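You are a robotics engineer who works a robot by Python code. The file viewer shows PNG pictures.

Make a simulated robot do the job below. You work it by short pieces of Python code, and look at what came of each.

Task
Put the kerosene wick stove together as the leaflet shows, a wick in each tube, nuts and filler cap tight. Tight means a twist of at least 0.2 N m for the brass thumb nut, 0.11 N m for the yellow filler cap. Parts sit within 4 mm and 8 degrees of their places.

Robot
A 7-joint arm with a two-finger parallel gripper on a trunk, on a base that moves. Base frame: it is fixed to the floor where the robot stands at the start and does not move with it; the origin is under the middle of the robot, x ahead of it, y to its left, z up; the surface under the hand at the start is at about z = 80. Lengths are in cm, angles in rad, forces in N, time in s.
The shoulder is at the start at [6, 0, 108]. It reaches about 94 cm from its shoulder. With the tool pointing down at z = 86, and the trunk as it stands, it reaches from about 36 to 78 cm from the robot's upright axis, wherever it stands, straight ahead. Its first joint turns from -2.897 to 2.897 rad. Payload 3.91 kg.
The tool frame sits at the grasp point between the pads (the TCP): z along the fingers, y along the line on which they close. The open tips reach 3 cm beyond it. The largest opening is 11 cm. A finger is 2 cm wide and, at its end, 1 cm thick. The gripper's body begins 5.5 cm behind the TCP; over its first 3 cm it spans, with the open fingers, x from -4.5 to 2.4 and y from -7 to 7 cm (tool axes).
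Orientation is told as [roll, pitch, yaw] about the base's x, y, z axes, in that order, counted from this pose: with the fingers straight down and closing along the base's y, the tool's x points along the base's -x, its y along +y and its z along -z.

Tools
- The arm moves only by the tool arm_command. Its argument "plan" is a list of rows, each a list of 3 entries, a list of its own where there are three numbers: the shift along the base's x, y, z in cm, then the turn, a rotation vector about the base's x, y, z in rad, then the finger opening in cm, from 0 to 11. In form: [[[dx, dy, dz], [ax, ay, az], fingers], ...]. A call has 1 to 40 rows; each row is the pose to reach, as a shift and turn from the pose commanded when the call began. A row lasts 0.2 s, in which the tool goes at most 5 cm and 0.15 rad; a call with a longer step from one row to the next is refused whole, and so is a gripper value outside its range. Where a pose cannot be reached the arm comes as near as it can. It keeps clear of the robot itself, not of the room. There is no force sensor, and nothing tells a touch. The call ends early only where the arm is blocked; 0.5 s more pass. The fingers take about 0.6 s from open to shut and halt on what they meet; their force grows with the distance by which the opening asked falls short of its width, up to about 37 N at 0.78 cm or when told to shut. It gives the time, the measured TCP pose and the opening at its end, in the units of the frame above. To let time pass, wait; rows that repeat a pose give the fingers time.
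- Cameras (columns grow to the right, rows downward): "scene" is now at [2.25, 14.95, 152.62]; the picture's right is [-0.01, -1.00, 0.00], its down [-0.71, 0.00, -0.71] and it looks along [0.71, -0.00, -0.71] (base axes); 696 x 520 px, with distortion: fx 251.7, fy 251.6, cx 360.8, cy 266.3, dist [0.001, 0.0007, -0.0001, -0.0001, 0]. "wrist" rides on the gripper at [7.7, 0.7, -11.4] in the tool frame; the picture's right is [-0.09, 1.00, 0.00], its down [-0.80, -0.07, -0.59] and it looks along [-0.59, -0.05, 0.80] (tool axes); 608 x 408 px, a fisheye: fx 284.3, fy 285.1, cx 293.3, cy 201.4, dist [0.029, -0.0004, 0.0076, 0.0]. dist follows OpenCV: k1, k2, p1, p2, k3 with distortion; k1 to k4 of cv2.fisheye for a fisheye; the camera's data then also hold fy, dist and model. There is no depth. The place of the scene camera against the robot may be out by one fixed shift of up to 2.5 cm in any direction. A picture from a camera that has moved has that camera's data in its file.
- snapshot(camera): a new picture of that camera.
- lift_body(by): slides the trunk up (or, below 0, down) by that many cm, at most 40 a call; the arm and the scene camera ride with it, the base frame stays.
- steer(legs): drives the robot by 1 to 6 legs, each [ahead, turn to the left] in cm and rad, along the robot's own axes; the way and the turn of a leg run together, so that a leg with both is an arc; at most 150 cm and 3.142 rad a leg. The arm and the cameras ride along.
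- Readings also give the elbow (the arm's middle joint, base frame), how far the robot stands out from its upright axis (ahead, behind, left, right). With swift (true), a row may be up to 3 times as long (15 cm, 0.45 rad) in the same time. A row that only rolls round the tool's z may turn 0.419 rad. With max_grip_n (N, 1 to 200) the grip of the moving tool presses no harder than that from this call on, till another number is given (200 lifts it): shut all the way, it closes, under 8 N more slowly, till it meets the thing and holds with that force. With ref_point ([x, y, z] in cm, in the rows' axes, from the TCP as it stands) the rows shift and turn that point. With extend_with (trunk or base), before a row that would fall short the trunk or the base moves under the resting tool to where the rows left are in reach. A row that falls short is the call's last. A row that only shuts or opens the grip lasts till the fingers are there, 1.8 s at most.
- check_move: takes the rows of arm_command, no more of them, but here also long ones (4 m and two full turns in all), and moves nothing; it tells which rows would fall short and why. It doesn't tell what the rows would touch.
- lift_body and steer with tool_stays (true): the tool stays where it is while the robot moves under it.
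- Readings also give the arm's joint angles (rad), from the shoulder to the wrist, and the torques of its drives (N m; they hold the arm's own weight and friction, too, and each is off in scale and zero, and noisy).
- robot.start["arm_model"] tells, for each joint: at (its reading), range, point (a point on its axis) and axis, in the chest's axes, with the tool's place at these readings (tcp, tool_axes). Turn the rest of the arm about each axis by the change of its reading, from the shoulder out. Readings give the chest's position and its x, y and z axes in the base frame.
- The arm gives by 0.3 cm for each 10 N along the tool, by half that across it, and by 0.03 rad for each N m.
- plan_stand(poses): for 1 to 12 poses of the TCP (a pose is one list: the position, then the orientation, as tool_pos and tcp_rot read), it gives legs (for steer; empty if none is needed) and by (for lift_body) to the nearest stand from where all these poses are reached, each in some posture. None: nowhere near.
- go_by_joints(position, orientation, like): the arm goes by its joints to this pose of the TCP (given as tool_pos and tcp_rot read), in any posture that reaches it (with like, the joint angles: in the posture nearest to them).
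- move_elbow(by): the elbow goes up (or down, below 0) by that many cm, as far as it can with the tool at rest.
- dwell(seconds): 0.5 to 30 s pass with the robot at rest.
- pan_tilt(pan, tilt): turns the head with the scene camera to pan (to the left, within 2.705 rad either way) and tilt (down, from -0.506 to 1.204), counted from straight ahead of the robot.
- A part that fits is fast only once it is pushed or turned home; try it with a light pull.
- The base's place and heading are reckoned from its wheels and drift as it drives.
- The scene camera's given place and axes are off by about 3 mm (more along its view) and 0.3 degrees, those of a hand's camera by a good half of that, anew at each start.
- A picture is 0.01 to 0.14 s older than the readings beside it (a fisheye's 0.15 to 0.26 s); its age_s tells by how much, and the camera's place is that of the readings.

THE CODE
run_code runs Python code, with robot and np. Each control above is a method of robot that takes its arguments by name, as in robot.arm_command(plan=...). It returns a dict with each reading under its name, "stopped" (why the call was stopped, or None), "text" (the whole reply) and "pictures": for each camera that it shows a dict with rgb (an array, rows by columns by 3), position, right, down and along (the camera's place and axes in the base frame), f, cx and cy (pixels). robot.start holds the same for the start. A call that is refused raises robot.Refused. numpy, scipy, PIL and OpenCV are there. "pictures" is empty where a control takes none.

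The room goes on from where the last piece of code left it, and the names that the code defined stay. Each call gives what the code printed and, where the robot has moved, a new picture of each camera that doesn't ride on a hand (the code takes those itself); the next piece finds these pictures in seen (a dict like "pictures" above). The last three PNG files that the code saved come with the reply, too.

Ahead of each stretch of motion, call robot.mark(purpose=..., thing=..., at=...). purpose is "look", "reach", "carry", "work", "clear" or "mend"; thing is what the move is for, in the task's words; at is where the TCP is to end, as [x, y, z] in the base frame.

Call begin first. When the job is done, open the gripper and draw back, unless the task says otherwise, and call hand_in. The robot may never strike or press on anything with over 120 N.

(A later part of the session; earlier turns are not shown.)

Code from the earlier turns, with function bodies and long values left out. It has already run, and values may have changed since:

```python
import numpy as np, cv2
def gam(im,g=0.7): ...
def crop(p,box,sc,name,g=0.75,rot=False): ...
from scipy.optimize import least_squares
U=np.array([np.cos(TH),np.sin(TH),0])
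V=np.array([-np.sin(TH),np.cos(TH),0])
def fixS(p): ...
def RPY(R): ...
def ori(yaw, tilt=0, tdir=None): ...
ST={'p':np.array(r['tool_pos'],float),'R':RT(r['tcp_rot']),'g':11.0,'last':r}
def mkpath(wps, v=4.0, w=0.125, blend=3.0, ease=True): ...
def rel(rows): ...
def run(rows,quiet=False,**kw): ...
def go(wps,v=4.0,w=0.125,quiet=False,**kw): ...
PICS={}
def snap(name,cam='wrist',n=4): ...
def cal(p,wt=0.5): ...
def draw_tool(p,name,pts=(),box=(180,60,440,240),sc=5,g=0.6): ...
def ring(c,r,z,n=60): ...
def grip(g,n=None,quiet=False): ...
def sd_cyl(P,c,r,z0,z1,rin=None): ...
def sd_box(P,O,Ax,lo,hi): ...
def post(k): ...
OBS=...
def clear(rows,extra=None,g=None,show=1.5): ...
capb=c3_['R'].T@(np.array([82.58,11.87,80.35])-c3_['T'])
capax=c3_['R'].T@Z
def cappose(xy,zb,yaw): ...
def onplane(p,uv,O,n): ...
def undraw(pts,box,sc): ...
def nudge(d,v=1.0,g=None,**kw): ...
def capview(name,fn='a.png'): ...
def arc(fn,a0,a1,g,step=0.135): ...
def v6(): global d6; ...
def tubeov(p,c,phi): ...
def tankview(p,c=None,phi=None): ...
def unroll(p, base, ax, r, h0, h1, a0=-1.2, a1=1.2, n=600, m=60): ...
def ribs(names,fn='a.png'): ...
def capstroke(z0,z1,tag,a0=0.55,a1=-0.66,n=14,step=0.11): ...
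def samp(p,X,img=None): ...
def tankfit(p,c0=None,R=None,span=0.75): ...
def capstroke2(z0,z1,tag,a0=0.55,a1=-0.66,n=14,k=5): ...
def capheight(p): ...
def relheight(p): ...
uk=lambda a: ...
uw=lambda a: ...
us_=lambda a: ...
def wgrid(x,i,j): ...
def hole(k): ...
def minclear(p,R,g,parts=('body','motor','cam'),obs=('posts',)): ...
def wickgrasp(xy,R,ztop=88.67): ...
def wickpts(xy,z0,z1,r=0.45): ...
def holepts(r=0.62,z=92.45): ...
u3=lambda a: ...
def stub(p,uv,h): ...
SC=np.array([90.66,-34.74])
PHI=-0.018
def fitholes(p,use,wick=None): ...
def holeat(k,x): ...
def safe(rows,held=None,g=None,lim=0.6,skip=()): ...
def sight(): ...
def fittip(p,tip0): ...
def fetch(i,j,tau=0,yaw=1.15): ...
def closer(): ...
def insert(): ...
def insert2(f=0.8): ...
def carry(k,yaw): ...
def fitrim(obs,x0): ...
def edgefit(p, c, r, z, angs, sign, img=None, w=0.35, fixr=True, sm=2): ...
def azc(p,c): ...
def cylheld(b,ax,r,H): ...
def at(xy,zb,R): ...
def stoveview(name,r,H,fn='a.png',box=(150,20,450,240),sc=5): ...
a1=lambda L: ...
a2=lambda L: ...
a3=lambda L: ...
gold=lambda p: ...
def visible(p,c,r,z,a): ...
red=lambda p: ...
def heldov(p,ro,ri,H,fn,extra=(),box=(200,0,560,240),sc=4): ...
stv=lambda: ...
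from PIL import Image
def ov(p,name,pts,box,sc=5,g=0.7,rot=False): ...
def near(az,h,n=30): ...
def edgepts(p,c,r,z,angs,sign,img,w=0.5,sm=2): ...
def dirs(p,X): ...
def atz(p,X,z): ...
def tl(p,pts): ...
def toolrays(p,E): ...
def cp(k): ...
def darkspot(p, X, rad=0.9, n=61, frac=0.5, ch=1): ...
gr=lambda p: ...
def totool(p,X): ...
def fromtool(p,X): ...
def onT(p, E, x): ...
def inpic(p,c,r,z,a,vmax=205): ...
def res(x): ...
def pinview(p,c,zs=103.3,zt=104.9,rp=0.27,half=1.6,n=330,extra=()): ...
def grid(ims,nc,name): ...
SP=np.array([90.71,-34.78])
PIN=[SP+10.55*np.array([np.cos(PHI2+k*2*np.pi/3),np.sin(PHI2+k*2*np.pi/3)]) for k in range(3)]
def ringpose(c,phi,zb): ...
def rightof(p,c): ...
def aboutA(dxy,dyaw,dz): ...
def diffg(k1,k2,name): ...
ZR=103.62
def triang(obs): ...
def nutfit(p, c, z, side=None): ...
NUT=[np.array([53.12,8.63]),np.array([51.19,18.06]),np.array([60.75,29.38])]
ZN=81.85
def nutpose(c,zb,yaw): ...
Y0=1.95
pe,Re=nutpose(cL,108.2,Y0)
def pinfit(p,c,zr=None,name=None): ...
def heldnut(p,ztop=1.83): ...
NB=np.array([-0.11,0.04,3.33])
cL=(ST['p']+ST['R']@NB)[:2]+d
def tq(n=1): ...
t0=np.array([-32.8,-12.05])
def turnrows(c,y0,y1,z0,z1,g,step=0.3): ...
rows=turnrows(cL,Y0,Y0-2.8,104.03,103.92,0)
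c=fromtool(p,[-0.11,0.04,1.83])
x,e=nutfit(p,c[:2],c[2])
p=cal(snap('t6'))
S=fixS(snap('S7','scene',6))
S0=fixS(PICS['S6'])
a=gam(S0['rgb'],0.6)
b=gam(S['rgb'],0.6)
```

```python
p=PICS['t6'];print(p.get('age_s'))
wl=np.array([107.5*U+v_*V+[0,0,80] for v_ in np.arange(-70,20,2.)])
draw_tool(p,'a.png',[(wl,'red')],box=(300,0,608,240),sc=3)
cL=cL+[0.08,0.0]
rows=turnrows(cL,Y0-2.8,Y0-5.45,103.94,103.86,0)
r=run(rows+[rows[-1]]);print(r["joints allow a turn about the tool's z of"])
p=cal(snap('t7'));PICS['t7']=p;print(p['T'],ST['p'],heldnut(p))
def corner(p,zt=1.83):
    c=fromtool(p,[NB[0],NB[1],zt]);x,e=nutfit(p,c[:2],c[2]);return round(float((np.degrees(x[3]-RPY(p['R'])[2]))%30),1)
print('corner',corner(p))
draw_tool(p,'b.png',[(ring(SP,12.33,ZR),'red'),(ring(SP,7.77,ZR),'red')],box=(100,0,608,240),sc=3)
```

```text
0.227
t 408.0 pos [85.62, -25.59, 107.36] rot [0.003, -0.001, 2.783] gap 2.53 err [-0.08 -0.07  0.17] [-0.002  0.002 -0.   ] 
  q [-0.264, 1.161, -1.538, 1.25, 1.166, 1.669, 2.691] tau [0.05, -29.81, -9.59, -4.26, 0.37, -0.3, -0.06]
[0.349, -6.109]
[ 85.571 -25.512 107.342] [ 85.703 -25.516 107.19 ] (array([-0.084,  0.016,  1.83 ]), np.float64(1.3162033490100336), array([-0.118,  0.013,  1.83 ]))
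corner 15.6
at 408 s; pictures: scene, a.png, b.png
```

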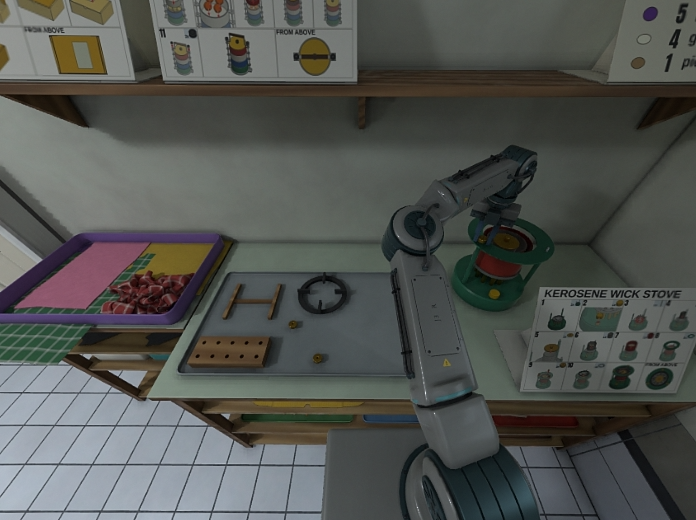

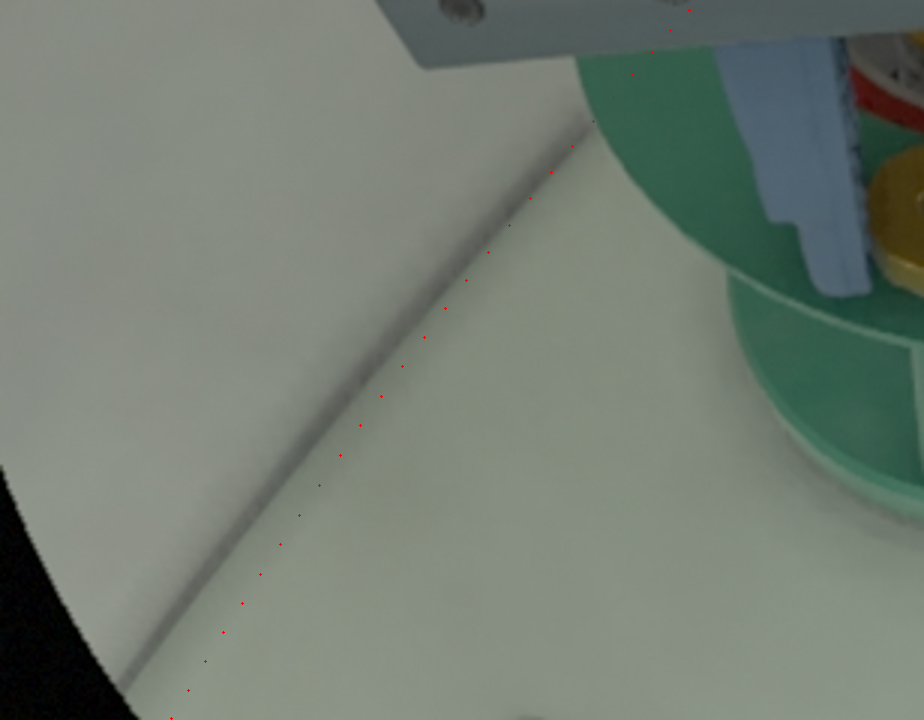

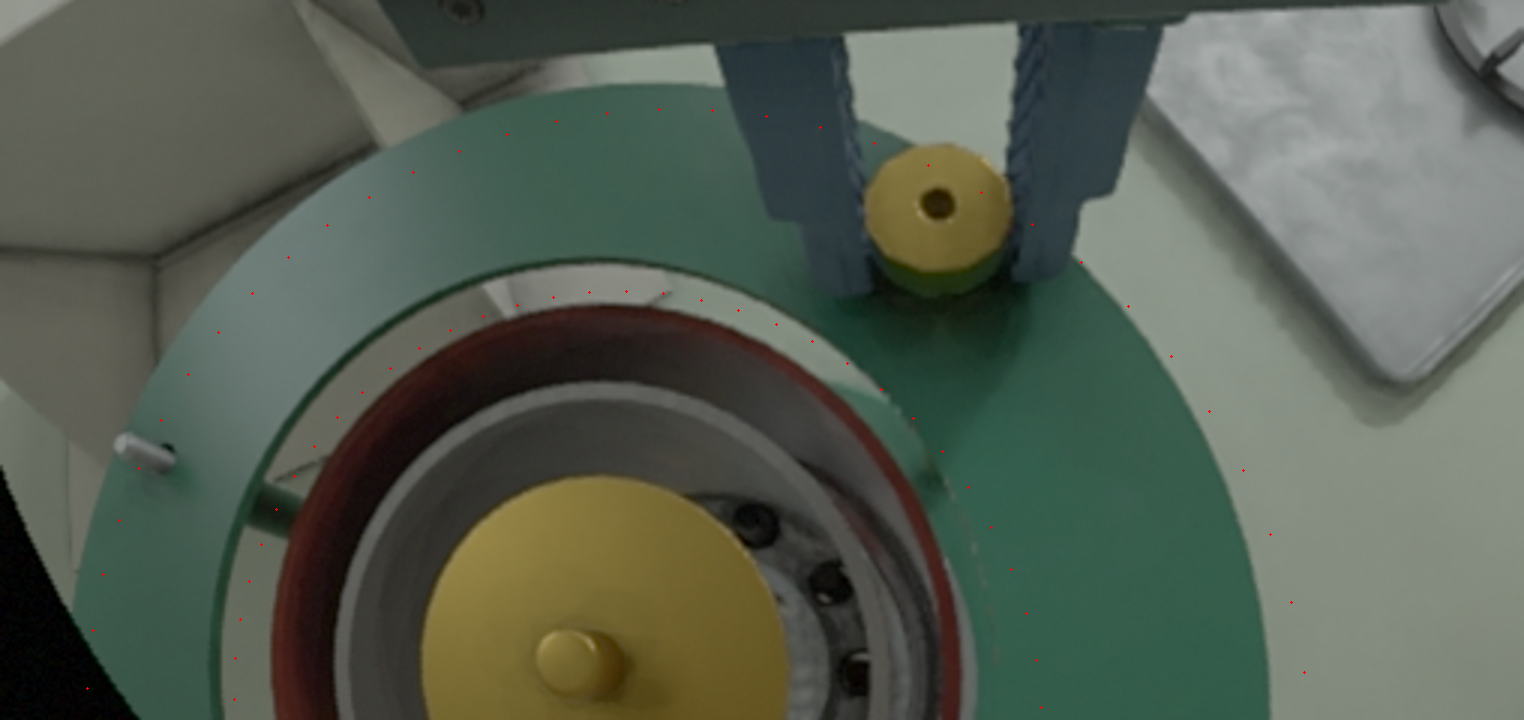

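```python
NB=np.array([0.0,0.0,3.33]);cL=np.array([85.57,-25.50])
YAW=Y0-5.45
def regrip(c,zb,back,n=24):
    global YAW
    p_,R_=nutpose(c,zb,YAW)
    rows=[(ST['p'].copy(),ST['R'].copy(),3.6)]+turnrows(c,YAW,YAW+back,zb,zb,3.6,0.4)
    YAW+=back
    run(rows+[rows[-1]],quiet=True)
    r=grip(0,n);return r
def screw(c,ang,z0,z1,step=0.3):
    global YAW
    r=run(turnrows(c,YAW,YAW-ang,z0,z1,0,step));YAW-=ang;return r
def lookn(name):
    p=cal(snap(name));PICS[name]=p;h=heldnut(p);print('  nut',h[0].round(2),round(h[1],3),'corner',corner(p),'T',p['T'].round(2));return p
r=regrip(cL,104.0,np.radians(330));print(r["joints allow a turn about the tool's z of"])
p=lookn('t8')
r=screw(cL,2.9,103.98,103.92);p=lookn('t9')
```

```text
t 413.0 pos [85.64, -25.57, 107.25] rot [0.002, 0.001, 2.261] gap 2.55 err [ 0.07 -0.07 -0.08] [-0.002  0.001  0.001] 
  q [0.037, 0.716, -0.581, 1.258, 0.384, 1.274, -2.686] tau [0.44, -31.39, -4.89, -10.96, -0.23, 0.42, -0.06]
[6.109, -0.349]
  nut [-0.21  0.02  1.83] 1.318 corner 14.2 T [ 85.63 -25.47 107.28]
t 415.6 pos [85.6, -25.54, 107.09] rot [0.0, 0.002, -0.642] gap 2.56 err [ 0.03 -0.04 -0.16] [ 0.001  0.002 -0.002] 
  q [-0.204, 0.925, -1.15, 1.262, 0.827, 1.443, -0.033] tau [0.11, -32.33, -9.3, -9.56, 0.24, -0.12, -0.07]
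  nut [-0.21  0.01  1.83] 1.32 corner 14.1 T [ 85.55 -25.57 107.08]
at 416 s; pictures: scene
```

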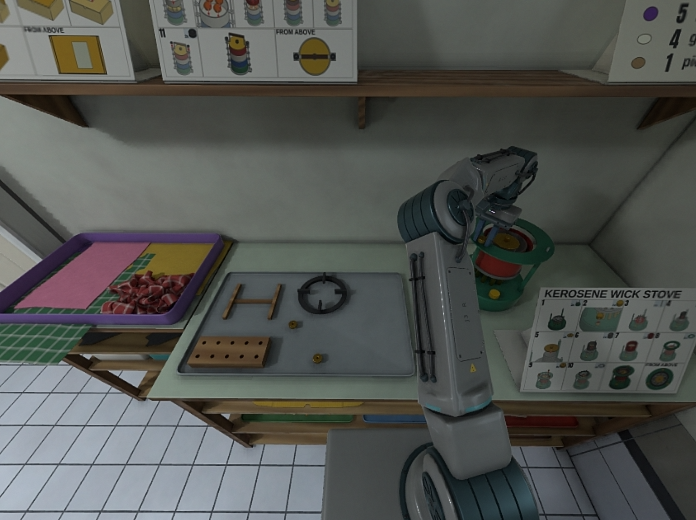

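```python
r=screw(cL,2.85,103.80,103.68);p=lookn('t10')
crop(p,(230,70,370,200),6,'b.png',0.6,True)
```

```text
t 418.1 pos [85.56, -25.5, 107.02] rot [0.002, 0.007, 2.788] gap 2.56 err [-0.01  0.    0.01] [-0.004 -0.006 -0.005] 
  q [-0.269, 1.161, -1.538, 1.262, 1.169, 1.658, 2.681] tau [0.24, -28.99, -8.95, -2.46, -0.25, 0.19, -0.02]
  nut [-0.19  0.01  1.83] 1.325 corner 15.2 T [ 85.55 -25.44 107.06]
at 418 s; pictures: scene, b.png
```

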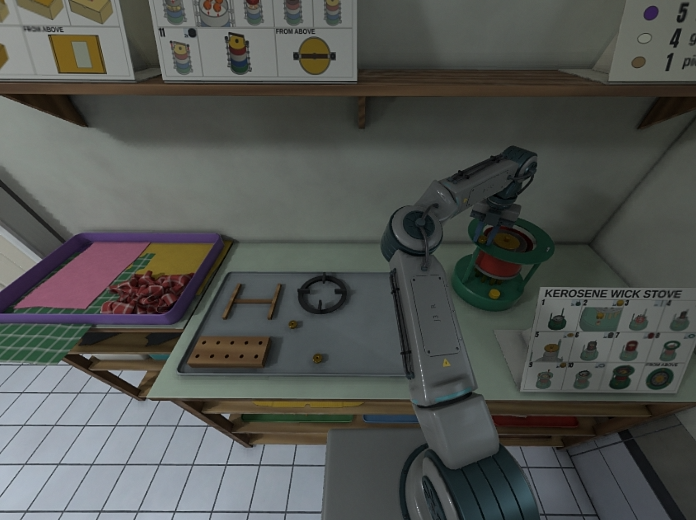

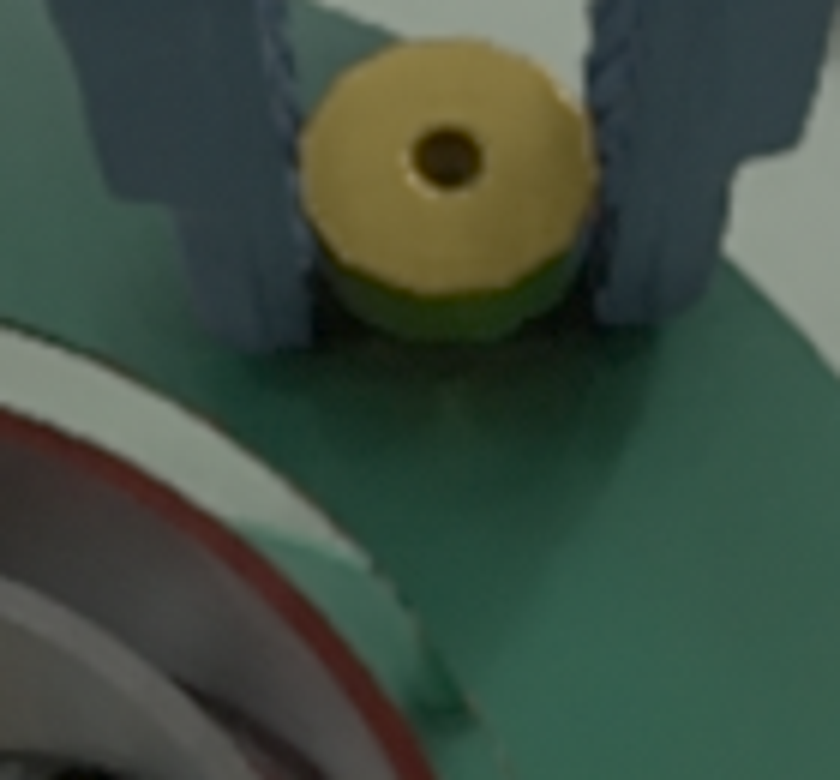

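```python
r=regrip(cL,103.76,np.radians(330));p=lookn('t11');c0=corner(p)
zb=103.76;tot=0
for i in range(6):
    r=screw(cL,0.95,zb,zb-0.035,0.25);zb-=0.035;tot+=0.95
    p=lookn('t12');t7=r['joint torques'][6];sl=(corner(p)-c0+15)%30-15
    print('   turned',round(tot,2),'tau7',t7,'slip',round(sl,1))
    if t7>0.05 or abs(sl)>3: break
crop(p,(230,70,370,200),6,'b.png',0.6,True)
```

```text
t 422.9 pos [85.64, -25.59, 107.08] rot [0.002, 0.0, 2.267] gap 2.54 err [ 0.07 -0.09 -0.01] [-0.001  0.002 -0.002] 
  q [0.038, 0.719, -0.581, 1.258, 0.386, 1.274, -2.695] tau [0.68, -31.89, -4.33, -10.3, -0.11, 0.41, -0.09]
  nut [-0.31  0.02  1.83] 1.327 corner 13.7 T [ 85.66 -25.57 107.09]
t 424.3 pos [85.52, -25.64, 107.14] rot [0.003, 0.0, 1.318] gap 2.52 err [-0.05 -0.14  0.08] [ 0.001  0.003 -0.001] 
  q [-0.059, 0.773, -0.78, 1.262, 0.532, 1.312, -1.834] tau [-0.62, -29.53, -4.78, -9.75, 0.34, 0.21, -0.08]
  nut [-0.31  0.02  1.83] 1.32 corner 12.4 T [ 85.6  -25.62 107.12]
   turned 0.95 tau7 -0.08 slip -1.3
t 425.6 pos [85.54, -25.6, 107.2] rot [0.002, -0.001, 0.369] gap 2.52 err [-0.03 -0.1   0.18] [ 0.002 -0.    -0.   ] 
  q [-0.143, 0.84, -0.967, 1.265, 0.677, 1.368, -0.967] tau [-0.47, -31.46, -6.77, -9.76, 0.34, -0.02, -0.03]
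  nut [-0.31  0.01  1.83] 1.334 corner 14.4 T [ 85.52 -25.55 107.21]
   turned 1.9 tau7 -0.03 slip 0.7
t 426.9 pos [85.6, -25.54, 107.1] rot [0.001, -0.001, -0.58] gap 2.52 err [ 0.03 -0.04  0.11] [ 0.    -0.001  0.001] 
  q [-0.202, 0.916, -1.133, 1.265, 0.813, 1.433, -0.089] tau [-0.16, -31.48, -8.15, -10.17, 0.45, -0.23, 0.01]
  nut [-0.32  0.01  1.83] 1.324 corner 15.0 T [ 85.54 -25.49 107.06]
   turned 2.85 tau7 0.01 slip 1.3
t 428.2 pos [85.58, -25.48, 107.07] rot [0.001, 0.002, -1.53] gap 2.52 err [0.01 0.02 0.12] [ 0.002 -0.001  0.001] 
  q [-0.241, 1.007, -1.293, 1.262, 0.953, 1.513, 0.796] tau [1.21, -29.84, -9.5, -6.76, -0.06, -0.11, -0.07]
  nut [-0.33  0.01  1.83] 1.314 corner 12.9 T [ 85.43 -25.42 107.03]
   turned 3.8 tau7 -0.07 slip -0.8
t 429.5 pos [85.76, -25.4, 107.05] rot [0.002, 0.004, -2.482] gap 2.52 err [0.19 0.1  0.13] [ 0.001 -0.004 -0.001] 
  q [-0.26, 1.086, -1.422, 1.262, 1.07, 1.587, 1.703] tau [1.28, -32.06, -11.6, -5.33, -0.4, 0.12, -0.11]
  nut [-0.3   0.01  1.83] 1.331 corner 13.7 T [ 85.65 -25.39 107.03]
   turned 4.75 tau7 -0.11 slip 0.0
t 430.8 pos [85.75, -25.68, 106.99] rot [-0.001, 0.002, 2.85] gap 2.52 err [ 0.18 -0.18  0.11] [ 0.    -0.002 -0.002] 
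  q [-0.267, 1.157, -1.527, 1.262, 1.164, 1.651, 2.621] tau [1.06, -30.54, -10.33, -3.66, -0.32, 0.32, -0.09]
  nut [-0.29  0.01  1.83] 1.335 corner 14.7 T [ 85.68 -25.49 106.98]
   turned 5.7 tau7 -0.09 slip 1.0
at 431 s; pictures: scene, b.png
```

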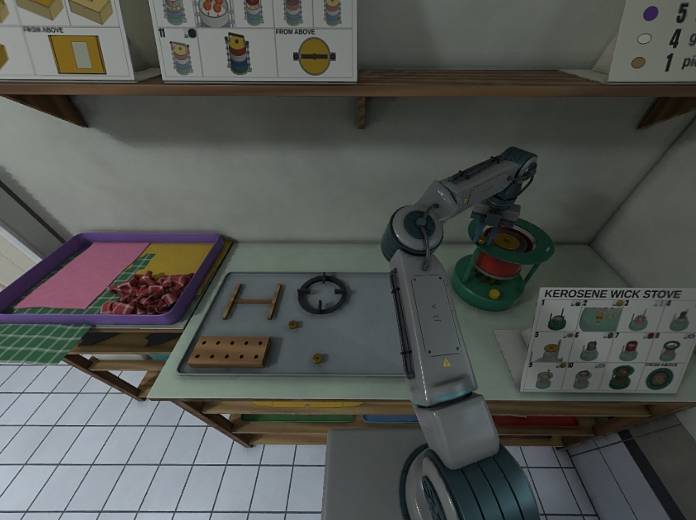

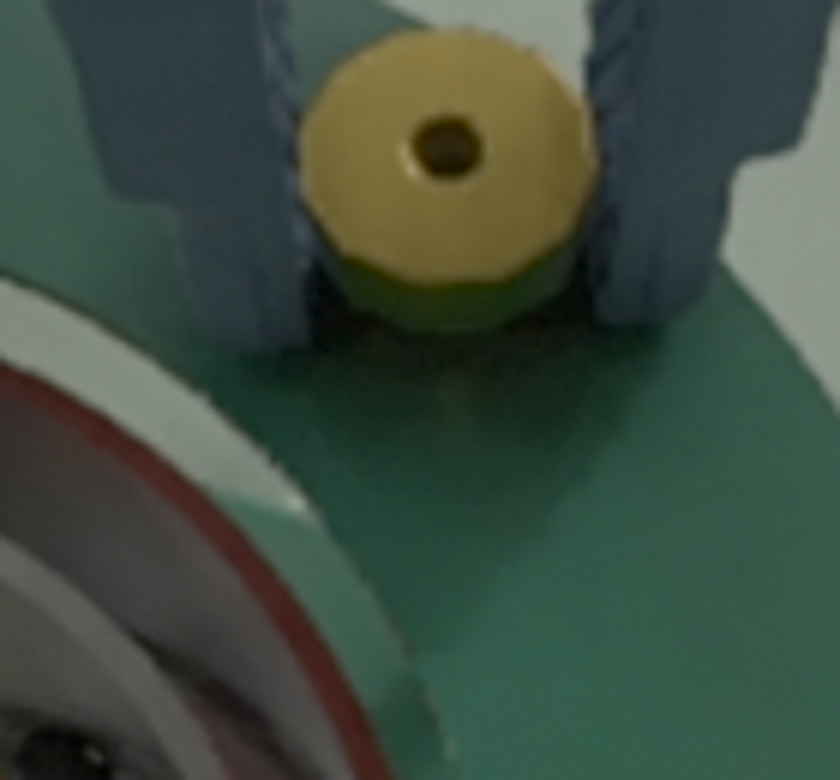

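```python
def ringpose_pic(p,c0=None):
    # ring centre and top height in the picture's frame, from its two edges (edges whose top face is the silhouette or not)
    G_=gr(p)/(p['rgb'].sum(2)+1)*100;c=np.array(SP if c0 is None else c0,float);z=ZR
    for it,w in enumerate((1.3,0.5,0.3)):
        A=np.linspace(0,2*np.pi,240,endpoint=False);EE=[]
        for r_,sg in((7.77,1),(12.33,-1)):
            a=inpic(p,c,r_,z,A,205)
            X=np.c_[c[0]+r_*np.cos(a),c[1]+r_*np.sin(a),np.full(len(a),z)]
            keep=np.linalg.norm(X[:,:2]-p['T'][:2],axis=1)>4.0;a=a[keep];X=X[keep]
            if len(a)==0: continue
            E=edgepts(p,c,r_,z,a,sg,G_,w)
            nrm=-sg*np.c_[np.cos(a),np.sin(a)];facing=((p['position'][:2]-X[:,:2])*nrm).sum(1)>0
            EE.append((E,r_,facing))
        def rs(x):
            o=[]
            for E,r_,fc in EE:
                zz=x[2]-0.3*fc;d=E-p['position'];P=p['position']+d*((zz-p['position'][2])/d[:,2])[:,None];o.append(np.hypot(*(P[:,:2]-x[:2]).T)-r_)
            return np.concatenate(o)
        f=least_squares(rs,[*c,z],loss='cauchy',f_scale=0.04);c=f.x[:2];z=f.x[2]
    return c,z,np.median(abs(f.fun)),len(f.fun)
def nutheight(p):
    c,z,e,n=ringpose_pic(p);h=heldnut(p);X=fromtool(p,h[0]);d=X-p['position']
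    ts=np.linspace(0.9,1.1,2001);P=p['position']+ts[:,None]*d;i=np.argmin(abs(np.hypot(*(P[:,:2]-c).T)-10.55))
    return dict(ring=np.r_[c,z].round(2),e=round(e,3),n=n,top_by_axis=round(P[i,2]-z,2),top_by_size=round(p['position'][2]+d[2]*1.302/h[1]-z,2),tcp=round(p['T'][2]-z,2))
for k in ('t3','t4','t7','t8','t10','t11','t12'): print(k,nutheight(PICS[k]))
```

```text
t3 {'ring': array([ 90.58, -34.7 , 103.53]), 'e': np.float64(0.031), 'n': 178, 'top_by_axis': np.float64(5.91), 'top_by_size': np.float64(6.11), 'tcp': np.float64(7.94)}
t4 {'ring': array([ 90.62, -34.6 , 103.61]), 'e': np.float64(0.021), 'n': 175, 'top_by_axis': np.float64(2.42), 'top_by_size': np.float64(2.5), 'tcp': np.float64(4.34)}
t7 {'ring': array([ 90.05, -34.76, 102.57]), 'e': np.float64(0.12), 'n': 163, 'top_by_axis': np.float64(2.45), 'top_by_size': np.float64(3.08), 'tcp': np.float64(4.77)}
t8 {'ring': array([ 90.61, -34.63, 103.78]), 'e': np.float64(0.022), 'n': 155, 'top_by_axis': np.float64(1.79), 'top_by_size': np.float64(1.83), 'tcp': np.float64(3.49)}
t10 {'ring': array([ 90.1 , -34.89, 103.73]), 'e': np.float64(0.022), 'n': 163, 'top_by_axis': np.float64(1.64), 'top_by_size': np.float64(1.73), 'tcp': np.float64(3.33)}
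t11 {'ring': array([ 90.6 , -34.68, 103.76]), 'e': np.float64(0.026), 'n': 160, 'top_by_axis': np.float64(1.69), 'top_by_size': np.float64(1.75), 'tcp': np.float64(3.33)}
t12 {'ring': array([ 90.34, -34.8 , 102.57]), 'e': np.float64(0.135), 'n': 137, 'top_by_axis': np.float64(2.7), 'top_by_size': np.float64(2.91), 'tcp': np.float64(4.41)}
at 431 s; pictures: none, as the robot has not moved
```

```python
cL=np.array([85.52,-25.44])
r=regrip(cL,103.66,np.radians(330));p=lookn('t13');c0=corner(p);print(nutheight(p))
zb=103.66;tot=0
for i in range(6):
    r=screw(cL,0.95,zb,zb-0.02,0.25);zb-=0.02;tot+=0.95
    p=lookn('t14');t7=r['joint torques'][6];sl=(corner(p)-c0+15)%30-15
    print('   turned',round(tot,2),'tau7',t7,'slip',round(sl,1))
    if t7>0.05 or abs(sl)>3: break
crop(p,(230,70,370,200),6,'b.png',0.6,True)
```

```text
t 435.5 pos [85.63, -25.52, 107.07] rot [0.006, 0.0, 2.329] gap 2.55 err [ 0.11 -0.08  0.08] [-0.004  0.004  0.   ] 
  q [0.037, 0.719, -0.579, 1.262, 0.382, 1.272, -2.752] tau [0.78, -32.65, -3.96, -11.28, 0.02, -0.12, -0.06]
  nut [-0.17  0.02  1.83] 1.315 corner 13.6 T [ 85.64 -25.45 107.05]
{'ring': array([ 90.65, -34.67, 103.77]), 'e': np.float64(0.024), 'n': 156, 'top_by_axis': np.float64(1.61), 'top_by_size': np.float64(1.59), 'tcp': np.float64(3.28)}
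t 436.9 pos [85.66, -25.52, 107.06] rot [0.007, 0.0, 1.379] gap 2.55 err [ 0.14 -0.08  0.09] [0.001 0.007 0.   ] 
  q [-0.061, 0.775, -0.78, 1.257, 0.532, 1.319, -1.894] tau [0.14, -32.84, -5.51, -10.46, 0.13, 0.11, -0.04]
  nut [-0.15  0.03  1.83] 1.316 corner 13.9 T [ 85.64 -25.42 106.98]
   turned 0.95 tau7 -0.04 slip 0.3
t 438.3 pos [85.67, -25.54, 107.04] rot [0.003, -0.001, 0.432] gap 2.55 err [ 0.15 -0.1   0.09] [0.003 0.    0.003] 
  q [-0.14, 0.841, -0.963, 1.262, 0.679, 1.37, -1.028] tau [-1.03, -29.53, -5.93, -7.86, 0.19, 0.63, -0.08]
  nut [-0.17  0.02  1.83] 1.321 corner 14.2 T [ 85.65 -25.54 107.03]
   turned 1.9 tau7 -0.08 slip 0.6
t 439.6 pos [85.65, -25.56, 107.03] rot [0.002, -0.003, -0.518] gap 2.55 err [ 0.13 -0.12  0.1 ] [ 0.    -0.004  0.003] 
  q [-0.199, 0.911, -1.124, 1.267, 0.808, 1.424, -0.15] tau [-0.97, -29.36, -6.97, -6.88, 0.09, 0.68, -0.05]
  nut [-0.17  0.01  1.83] 1.318 corner 13.8 T [ 85.57 -25.59 107.02]
   turned 2.85 tau7 -0.05 slip 0.2
t 440.9 pos [85.61, -25.56, 106.87] rot [0.004, -0.002, -1.472] gap 2.55 err [ 0.09 -0.12 -0.04] [-0.002 -0.004 -0.001] 
  q [-0.244, 1.005, -1.293, 1.271, 0.951, 1.504, 0.737] tau [-0.47, -31.14, -8.22, -6.76, 0.12, 0.66, -0.03]
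  nut [-0.18  0.01  1.83] 1.307 corner 13.4 T [ 85.55 -25.54 106.91]
   turned 3.8 tau7 -0.03 slip -0.2
t 442.3 pos [85.6, -25.55, 106.86] rot [0.003, -0.001, -2.426] gap 2.55 err [ 0.08 -0.11 -0.03] [-0.003 -0.001 -0.005] 
  q [-0.265, 1.089, -1.426, 1.269, 1.068, 1.583, 1.644] tau [-1.06, -30.97, -8.79, -5.17, 0.05, 0.58, -0.03]
  nut [-0.16  0.01  1.83] 1.325 corner 13.8 T [ 85.53 -25.45 106.93]
   turned 4.75 tau7 -0.03 slip 0.2
t 443.6 pos [85.6, -25.53, 106.84] rot [0.005, 0.001, 2.914] gap 2.55 err [ 0.08 -0.09 -0.03] [-0.005  0.     0.002] 
  q [-0.271, 1.159, -1.529, 1.267, 1.161, 1.651, 2.553] tau [-0.71, -30.36, -9.29, -3.75, -0.06, 0.6, -0.04]
  nut [-0.14  0.01  1.83] 1.333 corner 14.5 T [ 85.55 -25.46 106.92]
   turned 5.7 tau7 -0.04 slip 0.9
at 444 s; pictures: scene, b.png
```

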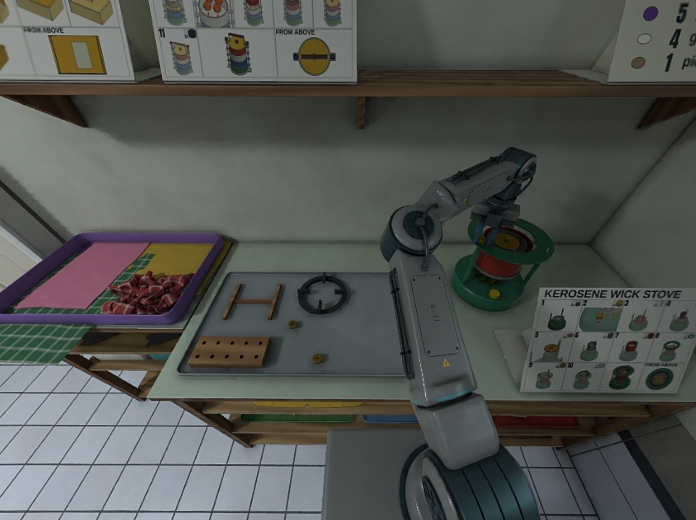

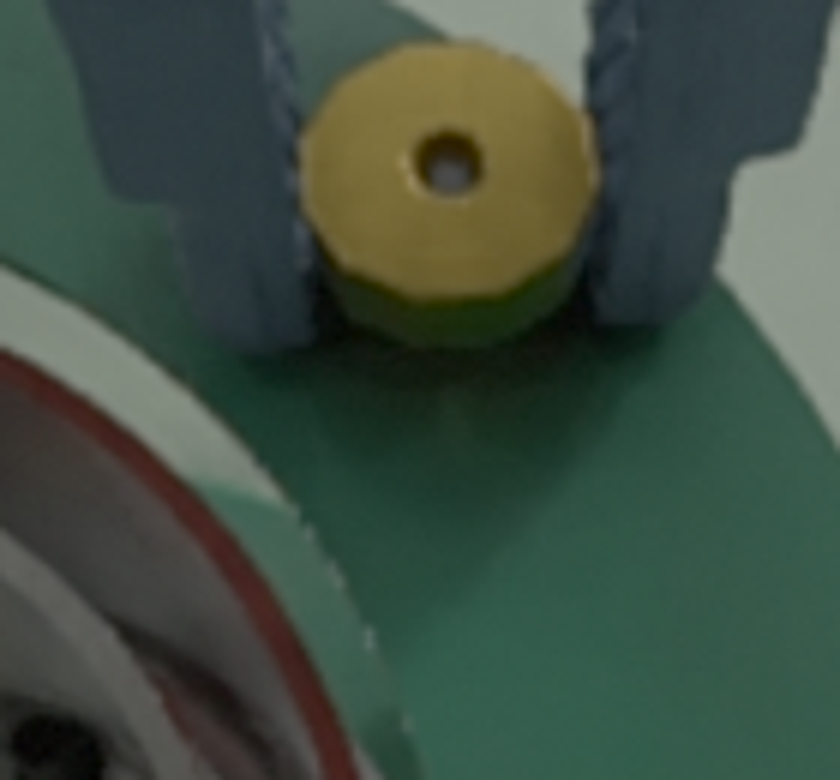

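```python
cL=np.array([85.57,-25.50])
r=regrip(cL,103.66,np.radians(330));p=lookn('t15');c0=corner(p);print(nutheight(p))
zb=103.66;tot=0
for i in range(6):
    r=screw(cL,0.93,zb,zb-0.018,0.25);zb-=0.018;tot+=0.93
    p=lookn('t16');t7=r['joint torques'][6];sl=(corner(p)-c0+15)%30-15
    print('   turned',round(tot,2),'tau7',t7,'slip',round(sl,1))
    if t7>0.05 or abs(sl)>3: break
crop(p,(230,70,370,200),6,'b.png',0.6,True)
```

```text
t 448.8 pos [85.53, -25.55, 107.11] rot [0.004, 0.002, 2.394] gap 2.55 err [-0.04 -0.05  0.12] [-0.004  0.001  0.006] 
  q [0.04, 0.717, -0.574, 1.26, 0.379, 1.272, -2.813] tau [0.31, -31.91, -4.13, -11.84, -0.01, -0.09, -0.06]
  nut [-0.15  0.03  1.83] 1.305 corner 13.3 T [ 85.54 -25.45 107.07]
{'ring': array([ 90.56, -34.65, 103.79]), 'e': np.float64(0.028), 'n': 162, 'top_by_axis': np.float64(1.54), 'top_by_size': np.float64(1.48), 'tcp': np.float64(3.28)}
t 450.2 pos [85.52, -25.57, 107.09] rot [0.005, 0.002, 1.46] gap 2.55 err [-0.05 -0.07  0.12] [-0.001  0.005  0.002] 
  q [-0.056, 0.773, -0.77, 1.258, 0.524, 1.314, -1.969] tau [-0.01, -31.63, -6.13, -11.36, 0.17, -0.14, -0.06]
  nut [-0.13  0.03  1.83] 1.309 corner 15.4 T [ 85.59 -25.52 107.08]
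   turned 0.93 tau7 -0.06 slip 2.1
t 451.5 pos [85.5, -25.56, 107.08] rot [0.004, 0.0, 0.527] gap 2.55 err [-0.07 -0.06  0.13] [ 0.003  0.002 -0.001] 
  q [-0.133, 0.836, -0.948, 1.26, 0.665, 1.367, -1.117] tau [0.23, -29.19, -6.6, -9.37, 0.15, 0.13, -0.02]
  nut [-0.14  0.03  1.83] 1.317 corner 13.0 T [ 85.56 -25.52 107.01]
   turned 1.86 tau7 -0.02 slip -0.3
t 452.8 pos [85.49, -25.54, 107.07] rot [0.006, 0.001, -0.394] gap 2.55 err [-0.08 -0.04  0.13] [ 0.006 -0.001  0.008] 
  q [-0.197, 0.915, -1.126, 1.264, 0.812, 1.431, -0.274] tau [0.43, -29.54, -7.84, -7.65, 0.17, -0.01, 0.19]
  nut [-0.14  0.02  1.83] 1.313 corner 14.0 T [ 85.52 -25.54 107.06]
   turned 2.79 tau7 0.19 slip 0.7
at 453 s; pictures: scene, b.png
```

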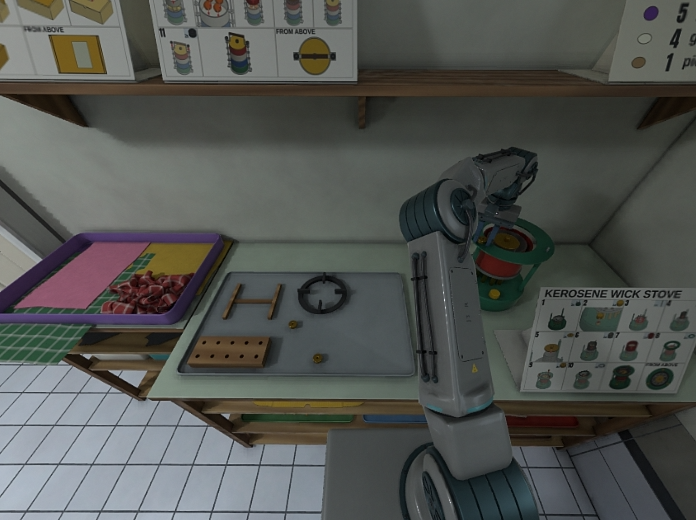

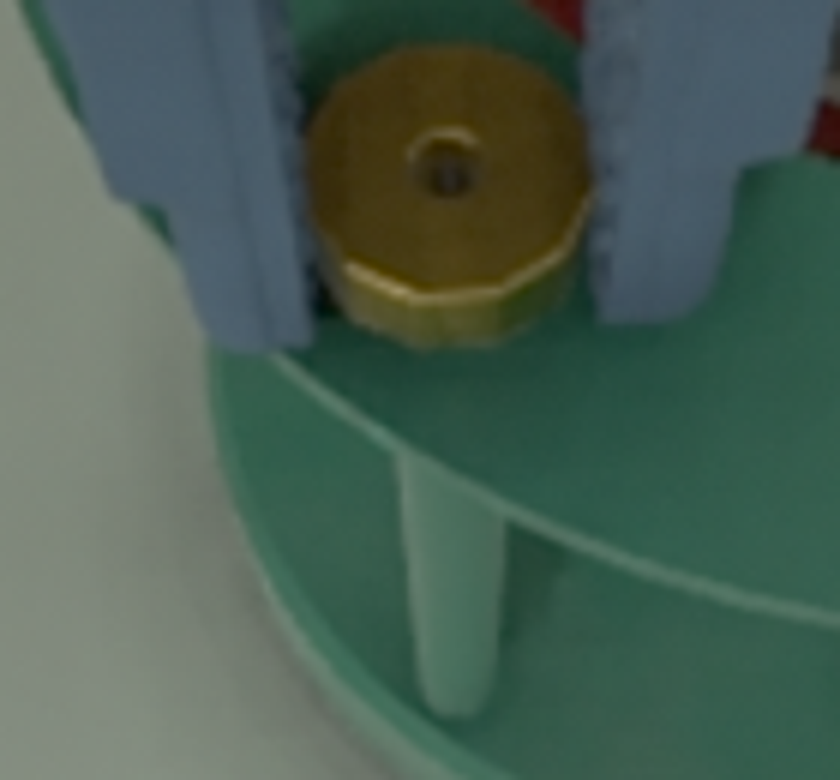

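```python
def stovecheck(ref='S6'):
    S=fixS(snap('Sx','scene',4));a=PICS[ref]['rgb'];b=S['rgb'];out=[]
    for (u,v) in ((548,249),(495,294)):
        h=7;A=cv2.resize(a[v-h:v+h+1,u-h:u+h+1].astype('float32'),None,fx=10,fy=10,interpolation=cv2.INTER_CUBIC);B=cv2.resize(b[v-h-5:v+h+6,u-h-5:u+h+6].astype('float32'),None,fx=10,fy=10,interpolation=cv2.INTER_CUBIC)
        m=cv2.matchTemplate(B,A,cv2.TM_CCOEFF_NORMED);_,mx,_,l=cv2.minMaxLoc(m);out.append(((l[0]-50)/10,(l[1]-50)/10,round(mx,2)))
    return out
print(stovecheck('S7'))
r=screw(cL,0.12,zb,zb,0.05);p=lookn('t17');print('tau7',r['joint torques'][6],'slip',corner(p)-c0)
print(stovecheck('S7'))
```

```text
[(0.1, -0.1, 0.98), (0.2, -0.2, 0.99)]
t 453.9 pos [85.67, -25.61, 107.02] rot [0.001, -0.002, -0.513] gap 2.55 err [ 0.1  -0.11  0.08] [-0.    -0.002  0.009] 
  q [-0.204, 0.922, -1.143, 1.267, 0.824, 1.433, -0.161] tau [0.23, -29.39, -8.45, -7.2, 0.21, -0.01, 0.23]
  nut [-0.13  0.01  1.83] 1.319 corner 15.1 T [ 85.6  -25.53 107.02]
tau7 0.23 slip 1.799999999999999
[(0.1, -0.3, 0.98), (0.1, -0.2, 0.99)]
at 454 s; pictures: scene
```

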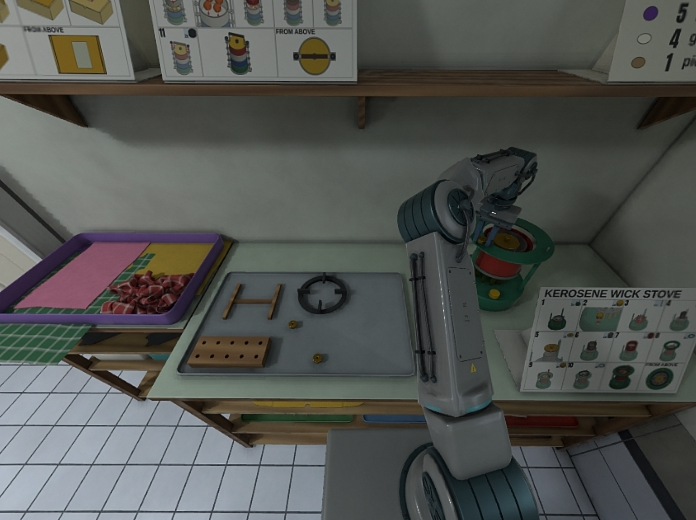

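```python
r=screw(cL,0.14,zb,zb,0.05);p=lookn('t18');print('tau7',r['joint torques'][6],'slip',corner(p)-c0)
print(stovecheck('S7'))
```

```text
t 454.9 pos [85.65, -25.59, 107.01] rot [0.0, -0.006, -0.651] gap 2.56 err [ 0.08 -0.09  0.07] [-0.004 -0.005  0.011] 
  q [-0.211, 0.93, -1.161, 1.267, 0.836, 1.44, -0.031] tau [0.01, -29.3, -8.51, -6.92, 0.19, -0.03, 0.3]
  nut [-0.15  0.01  1.83] 1.32 corner 17.9 T [ 85.59 -25.53 107.03]
tau7 0.3 slip 4.599999999999998
[(0.1, -0.2, 0.98), (0.2, -0.2, 0.99)]
at 455 s; pictures: scene
```

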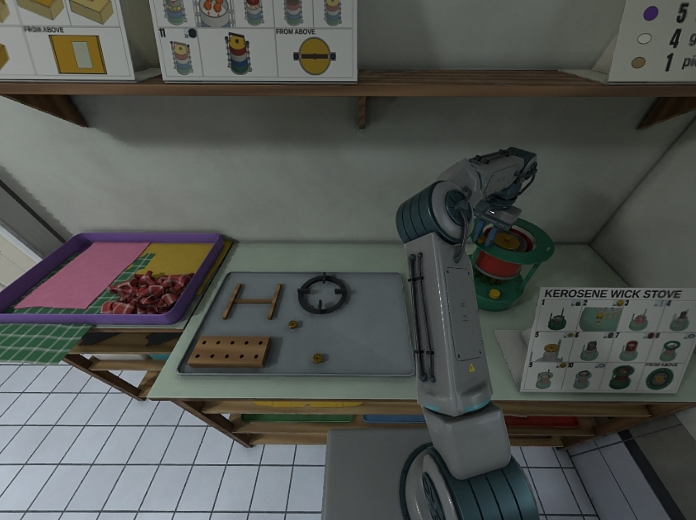

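```python
p0=ST['p'].copy()
robot.mark(purpose='clear',thing='brass thumb nut',at=[float(p0[0]),float(p0[1]),111.0])
grip(4.0,quiet=True)
OBS['nutL']=lambda P: sd_cyl(P,PIN[1],1.35,103.6,105.1)
Rn1=ori(np.radians(20.5))
go([(p0+[0,0,3.5],None,4.2)],1.8)
wps=[(np.array([74,-10,110.]),ori(-0.3),4.2),(np.r_[NUT[1]+[1.5,-2],94],Rn1,4.2),(np.r_[NUT[1],90],Rn1,4.2),(np.r_[NUT[1],87],Rn1,4.2)]
rows=mkpath(wps,[4,4,2.5,0.9],w=0.135);clear(rows,show=5)
print(robot.check_move(plan=rel(rows))['text'])
robot.mark(purpose='reach',thing='brass thumb nut',at=[float(NUT[1][0]),float(NUT[1][1]),83.7])
r=run(rows)
p=cal(snap('u1'));PICS['u1']=p
x,e=nutfit(p,NUT[1],ZN);print(x[:3],np.degrees(x[3]),e,p['T'],ST['p'])
draw_tool(p,'b.png',[(ring(NUT[1],1.33,ZN,24),'red')],box=(200,40,400,220),sc=4)
```

```text
t 456.5 pos [85.67, -25.46, 110.46] rot [0.002, -0.004, -0.659] gap 4.16 err [0.1  0.04 0.02] [-0.001 -0.004  0.003] 
  q [-0.197, 0.897, -1.169, 1.206, 0.806, 1.503, 0.009] tau [0.34, -31.39, -8.28, -8.83, -0.01, 0.03, -0.07]
21 rows {('finger', 'nutL'): (2.34, 0), ('finger', 'posts'): (2.79, 0), ('finger', 'table'): (3.7, 20), ('finger', 'gring'): (3.79, 0), ('wrist', 'shelf'): (4.7, 0)}
every row is in reach
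t 461.0 pos [51.13, 17.99, 86.99] rot [-0.003, -0.001, 0.354] gap 4.16 err [-0.06 -0.07 -0.01] [-0.002 -0.002 -0.004] 
  q [-1.443, 0.784, -0.874, 2.161, 1.012, 0.689, -0.316] tau [0.31, -24.83, -6.2, -5.21, 0.16, -0.1, -0.09]
[51.137 18.085  1.287] 4.436687320396587 0.006245187112164485 [51.134 18.047 87.029] [51.19 18.06 87.  ]
at 461 s; pictures: scene, b.png
```

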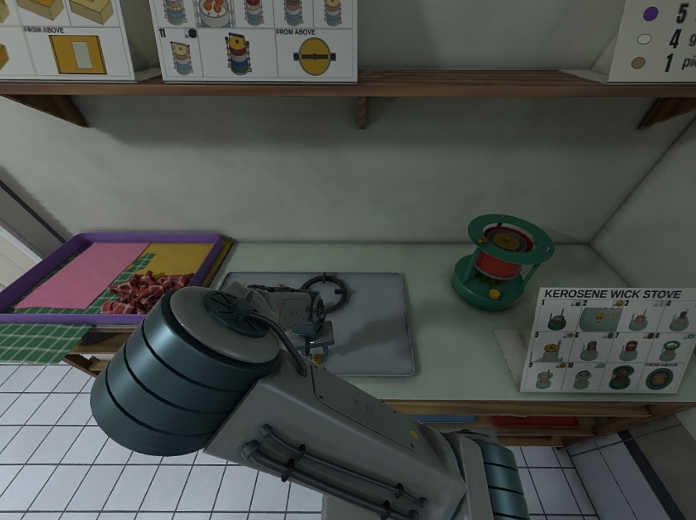

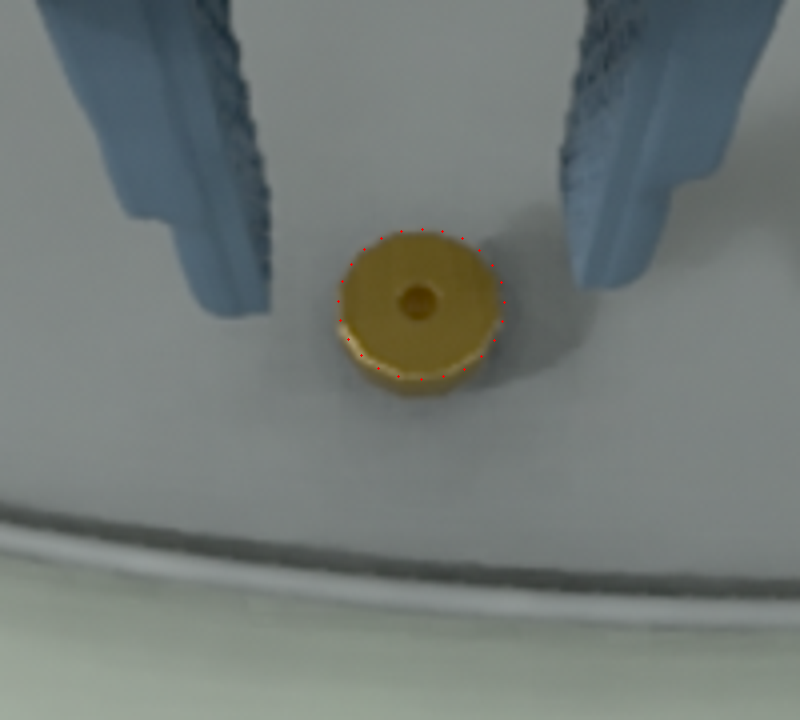

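```python
pg=np.r_[NUT[1]+[0.05,0.05],83.7];Rn1=ori(np.radians(20.0))
go([(pg+[0,0,1],Rn1,3.8),(pg,Rn1,3.5)],[1.0,0.6],quiet=True)
grip(0,24)
p=cal(snap('u2'));PICS['u2']=p;h=heldnut(p);print(h,p['T'])
NB=np.array([h[0][0],h[0][1],3.33])
Y0=2.05;cR=PIN[2]+[0.0,0.05]
p0=ST['p'].copy();pe,Re=nutpose(cR,108.2,Y0)
wps=[(p0+[0,0,3],Rn1,0),(p0+[3,-4,15],ori(0.7),0),(np.array([71,-12,112.]),ori(1.45),0),(np.array([80,-31,112.5]),ori(1.9),0),(pe+[0,0,1.2],Re,0),(pe,Re,0)]
rows=mkpath(wps,[1.5,3.5,4,4,3,0.45],w=0.135);held=cylheld(NB,np.array([0,0,-1.]),1.35,1.5);clear(rows[1:],extra=held,g=2.55,show=6)
print(robot.check_move(plan=rel(rows))['text'])
robot.mark(purpose='carry',thing='brass thumb nut',at=[float(cR[0]),float(cR[1]),107.5])
r=run(rows);print(r['elbow'],r["joints allow a turn about the tool's z of"])
p=cal(snap('u3',n=6));PICS['u3']=p
x=pinfit(p,PIN[2],name='a.png');h=heldnut(p);print('pin',x,h,p['T'],ST['p']);print('pin - nut',x-fromtool(p,[h[0][0],h[0][1],3.33])[:2])
crop(p,(230,70,370,200),6,'b.png',0.6,True)
```

```text
t 463.8 pos [51.12, 18.02, 83.69] rot [0.003, 0.0, 0.348] gap 2.55 err [-0.12 -0.09 -0.01] [ 0.003  0.001 -0.001] 
  q [-1.386, 0.846, -0.798, 2.157, 1.117, 0.641, -0.396] tau [0.34, -25.36, -6.51, -5.46, 0.07, -0.03, -0.1]
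(array([-0.073,  0.029,  1.83 ]), np.float64(1.3007366589032021), array([-0.102,  0.028,  1.83 ])) [51.12  18.032 83.657]
28 rows {('held', 'table'): (2.0, 0), ('finger', 'table'): (2.33, 0), ('held', 'posts'): (3.34, 27), ('finger', 'posts'): (3.63, 27), ('held', 'gring'): (4.58, 27), ('finger', 'gring'): (4.91, 27), ('finger', 'nutL'): (5.75, 18), ('wrist', 'shelf'): (5.9, 24)}
every row is in reach
t 469.9 pos [85.29, -43.98, 111.57] rot [0.005, 0.001, 2.051] gap 2.55 err [-0.01 -0.18  0.04] [-0.003  0.004  0.001] 
  q [0.387, 0.915, -0.71, 0.794, 0.538, 1.573, -2.731] tau [0.64, -37.25, -4.58, -10.97, 0.06, -0.03, -0.05]
[56.9, -23.26, 128.79] [5.934, -0.349]
pin [ 85.215 -43.964] (array([-0.123,  0.036,  1.83 ]), np.float64(1.3023635949713832), array([-0.118,  0.04 ,  1.83 ])) [ 85.337 -43.876 111.547] [ 85.297 -43.801 111.53 ]
pin - nut [-0.017 -0.172]
at 470 s; pictures: scene, a.png, b.png
```

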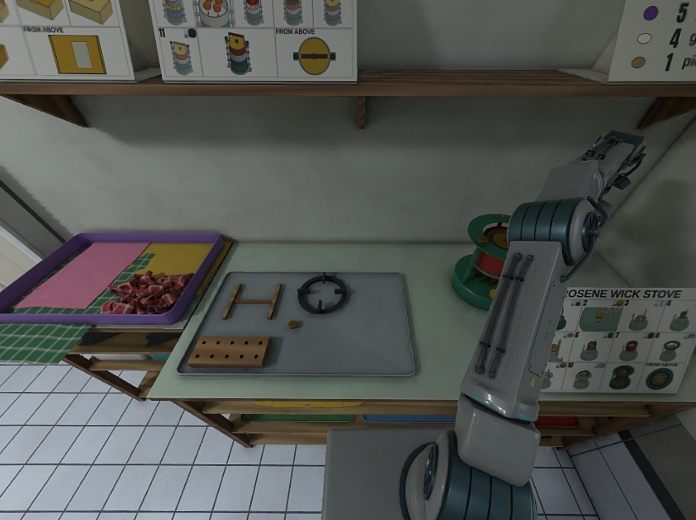

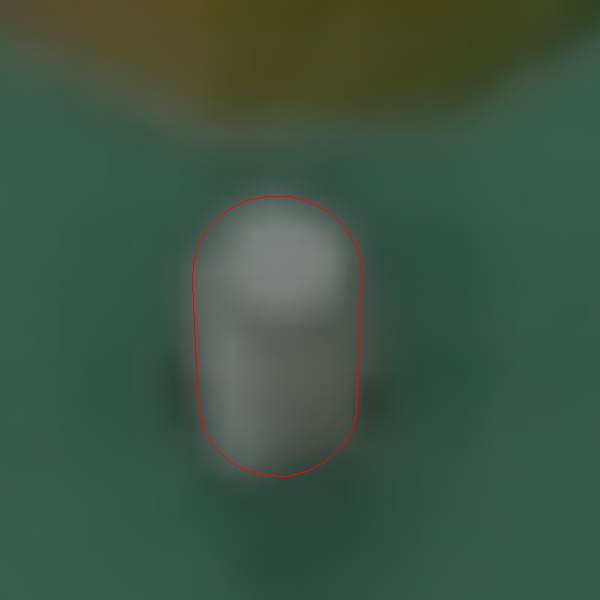

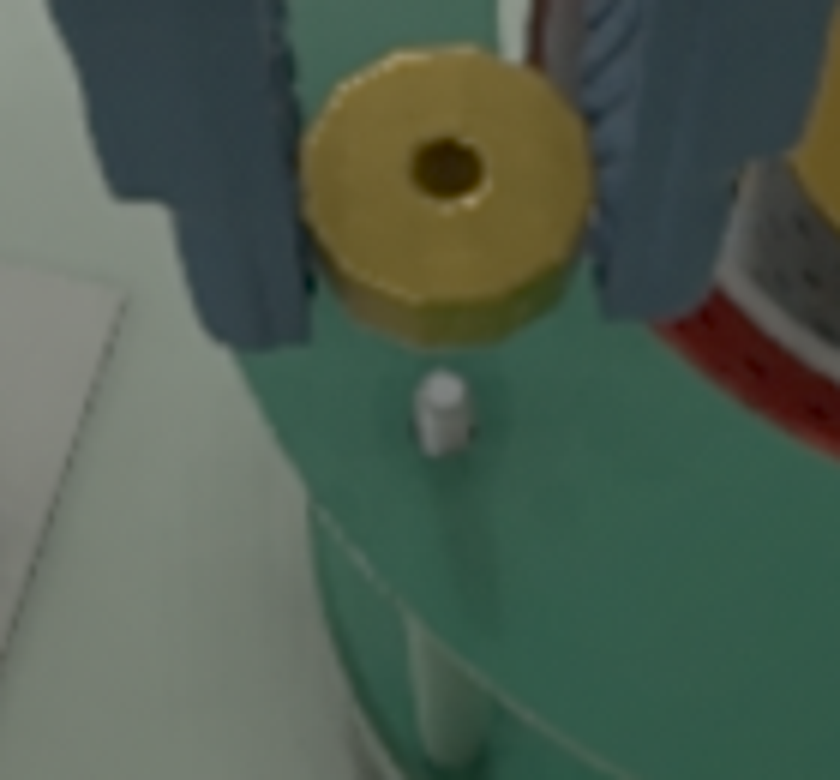

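```python
NB=np.array([-0.115,0.035,3.33])
cR=(ST['p']+ST['R']@NB)[:2]+[-0.015,-0.125];print(cR)
r=go([(nutpose(cR,106.0,Y0)[0],Re,0),(nutpose(cR,105.1,Y0)[0],Re,0),(nutpose(cR,104.6,Y0)[0],Re,0)],[0.8,0.45,0.25])
t0=tq();print(t0)
if t0[1]<-35.8:
    r=go([(nutpose(cR,104.0,Y0)[0],Re,0)],0.25);print('F',(tq()[1]-t0[1])/0.66)
p=lookn('u4')
```

```text
[ 85.198 -43.84 ]
t 472.1 pos [85.32, -43.96, 108.05] rot [0.005, -0.001, 2.051] gap 2.55 err [ 0.04 -0.03  0.12] [-0.001  0.005  0.001] 
  q [0.353, 0.93, -0.738, 0.895, 0.567, 1.485, -2.768] tau [0.29, -37.33, -5.32, -10.79, 0.06, -0.19, -0.07]
[  0.29 -37.33  -5.32 -10.79   0.06  -0.19  -0.07]
t 473.0 pos [85.24, -43.85, 107.62] rot [0.005, -0.001, 2.053] gap 2.55 err [-0.04  0.08  0.29] [-0.001  0.005  0.003] 
  q [0.351, 0.932, -0.733, 0.908, 0.567, 1.471, -2.772] tau [1.45, -33.69, -5.61, -10.26, -0.06, -0.53, -0.02]
F 5.515151515151516
  nut [-0.13  0.04  1.83] 1.302 corner 14.6 T [ 85.29 -43.79 107.52]
at 473 s; pictures: scene
```

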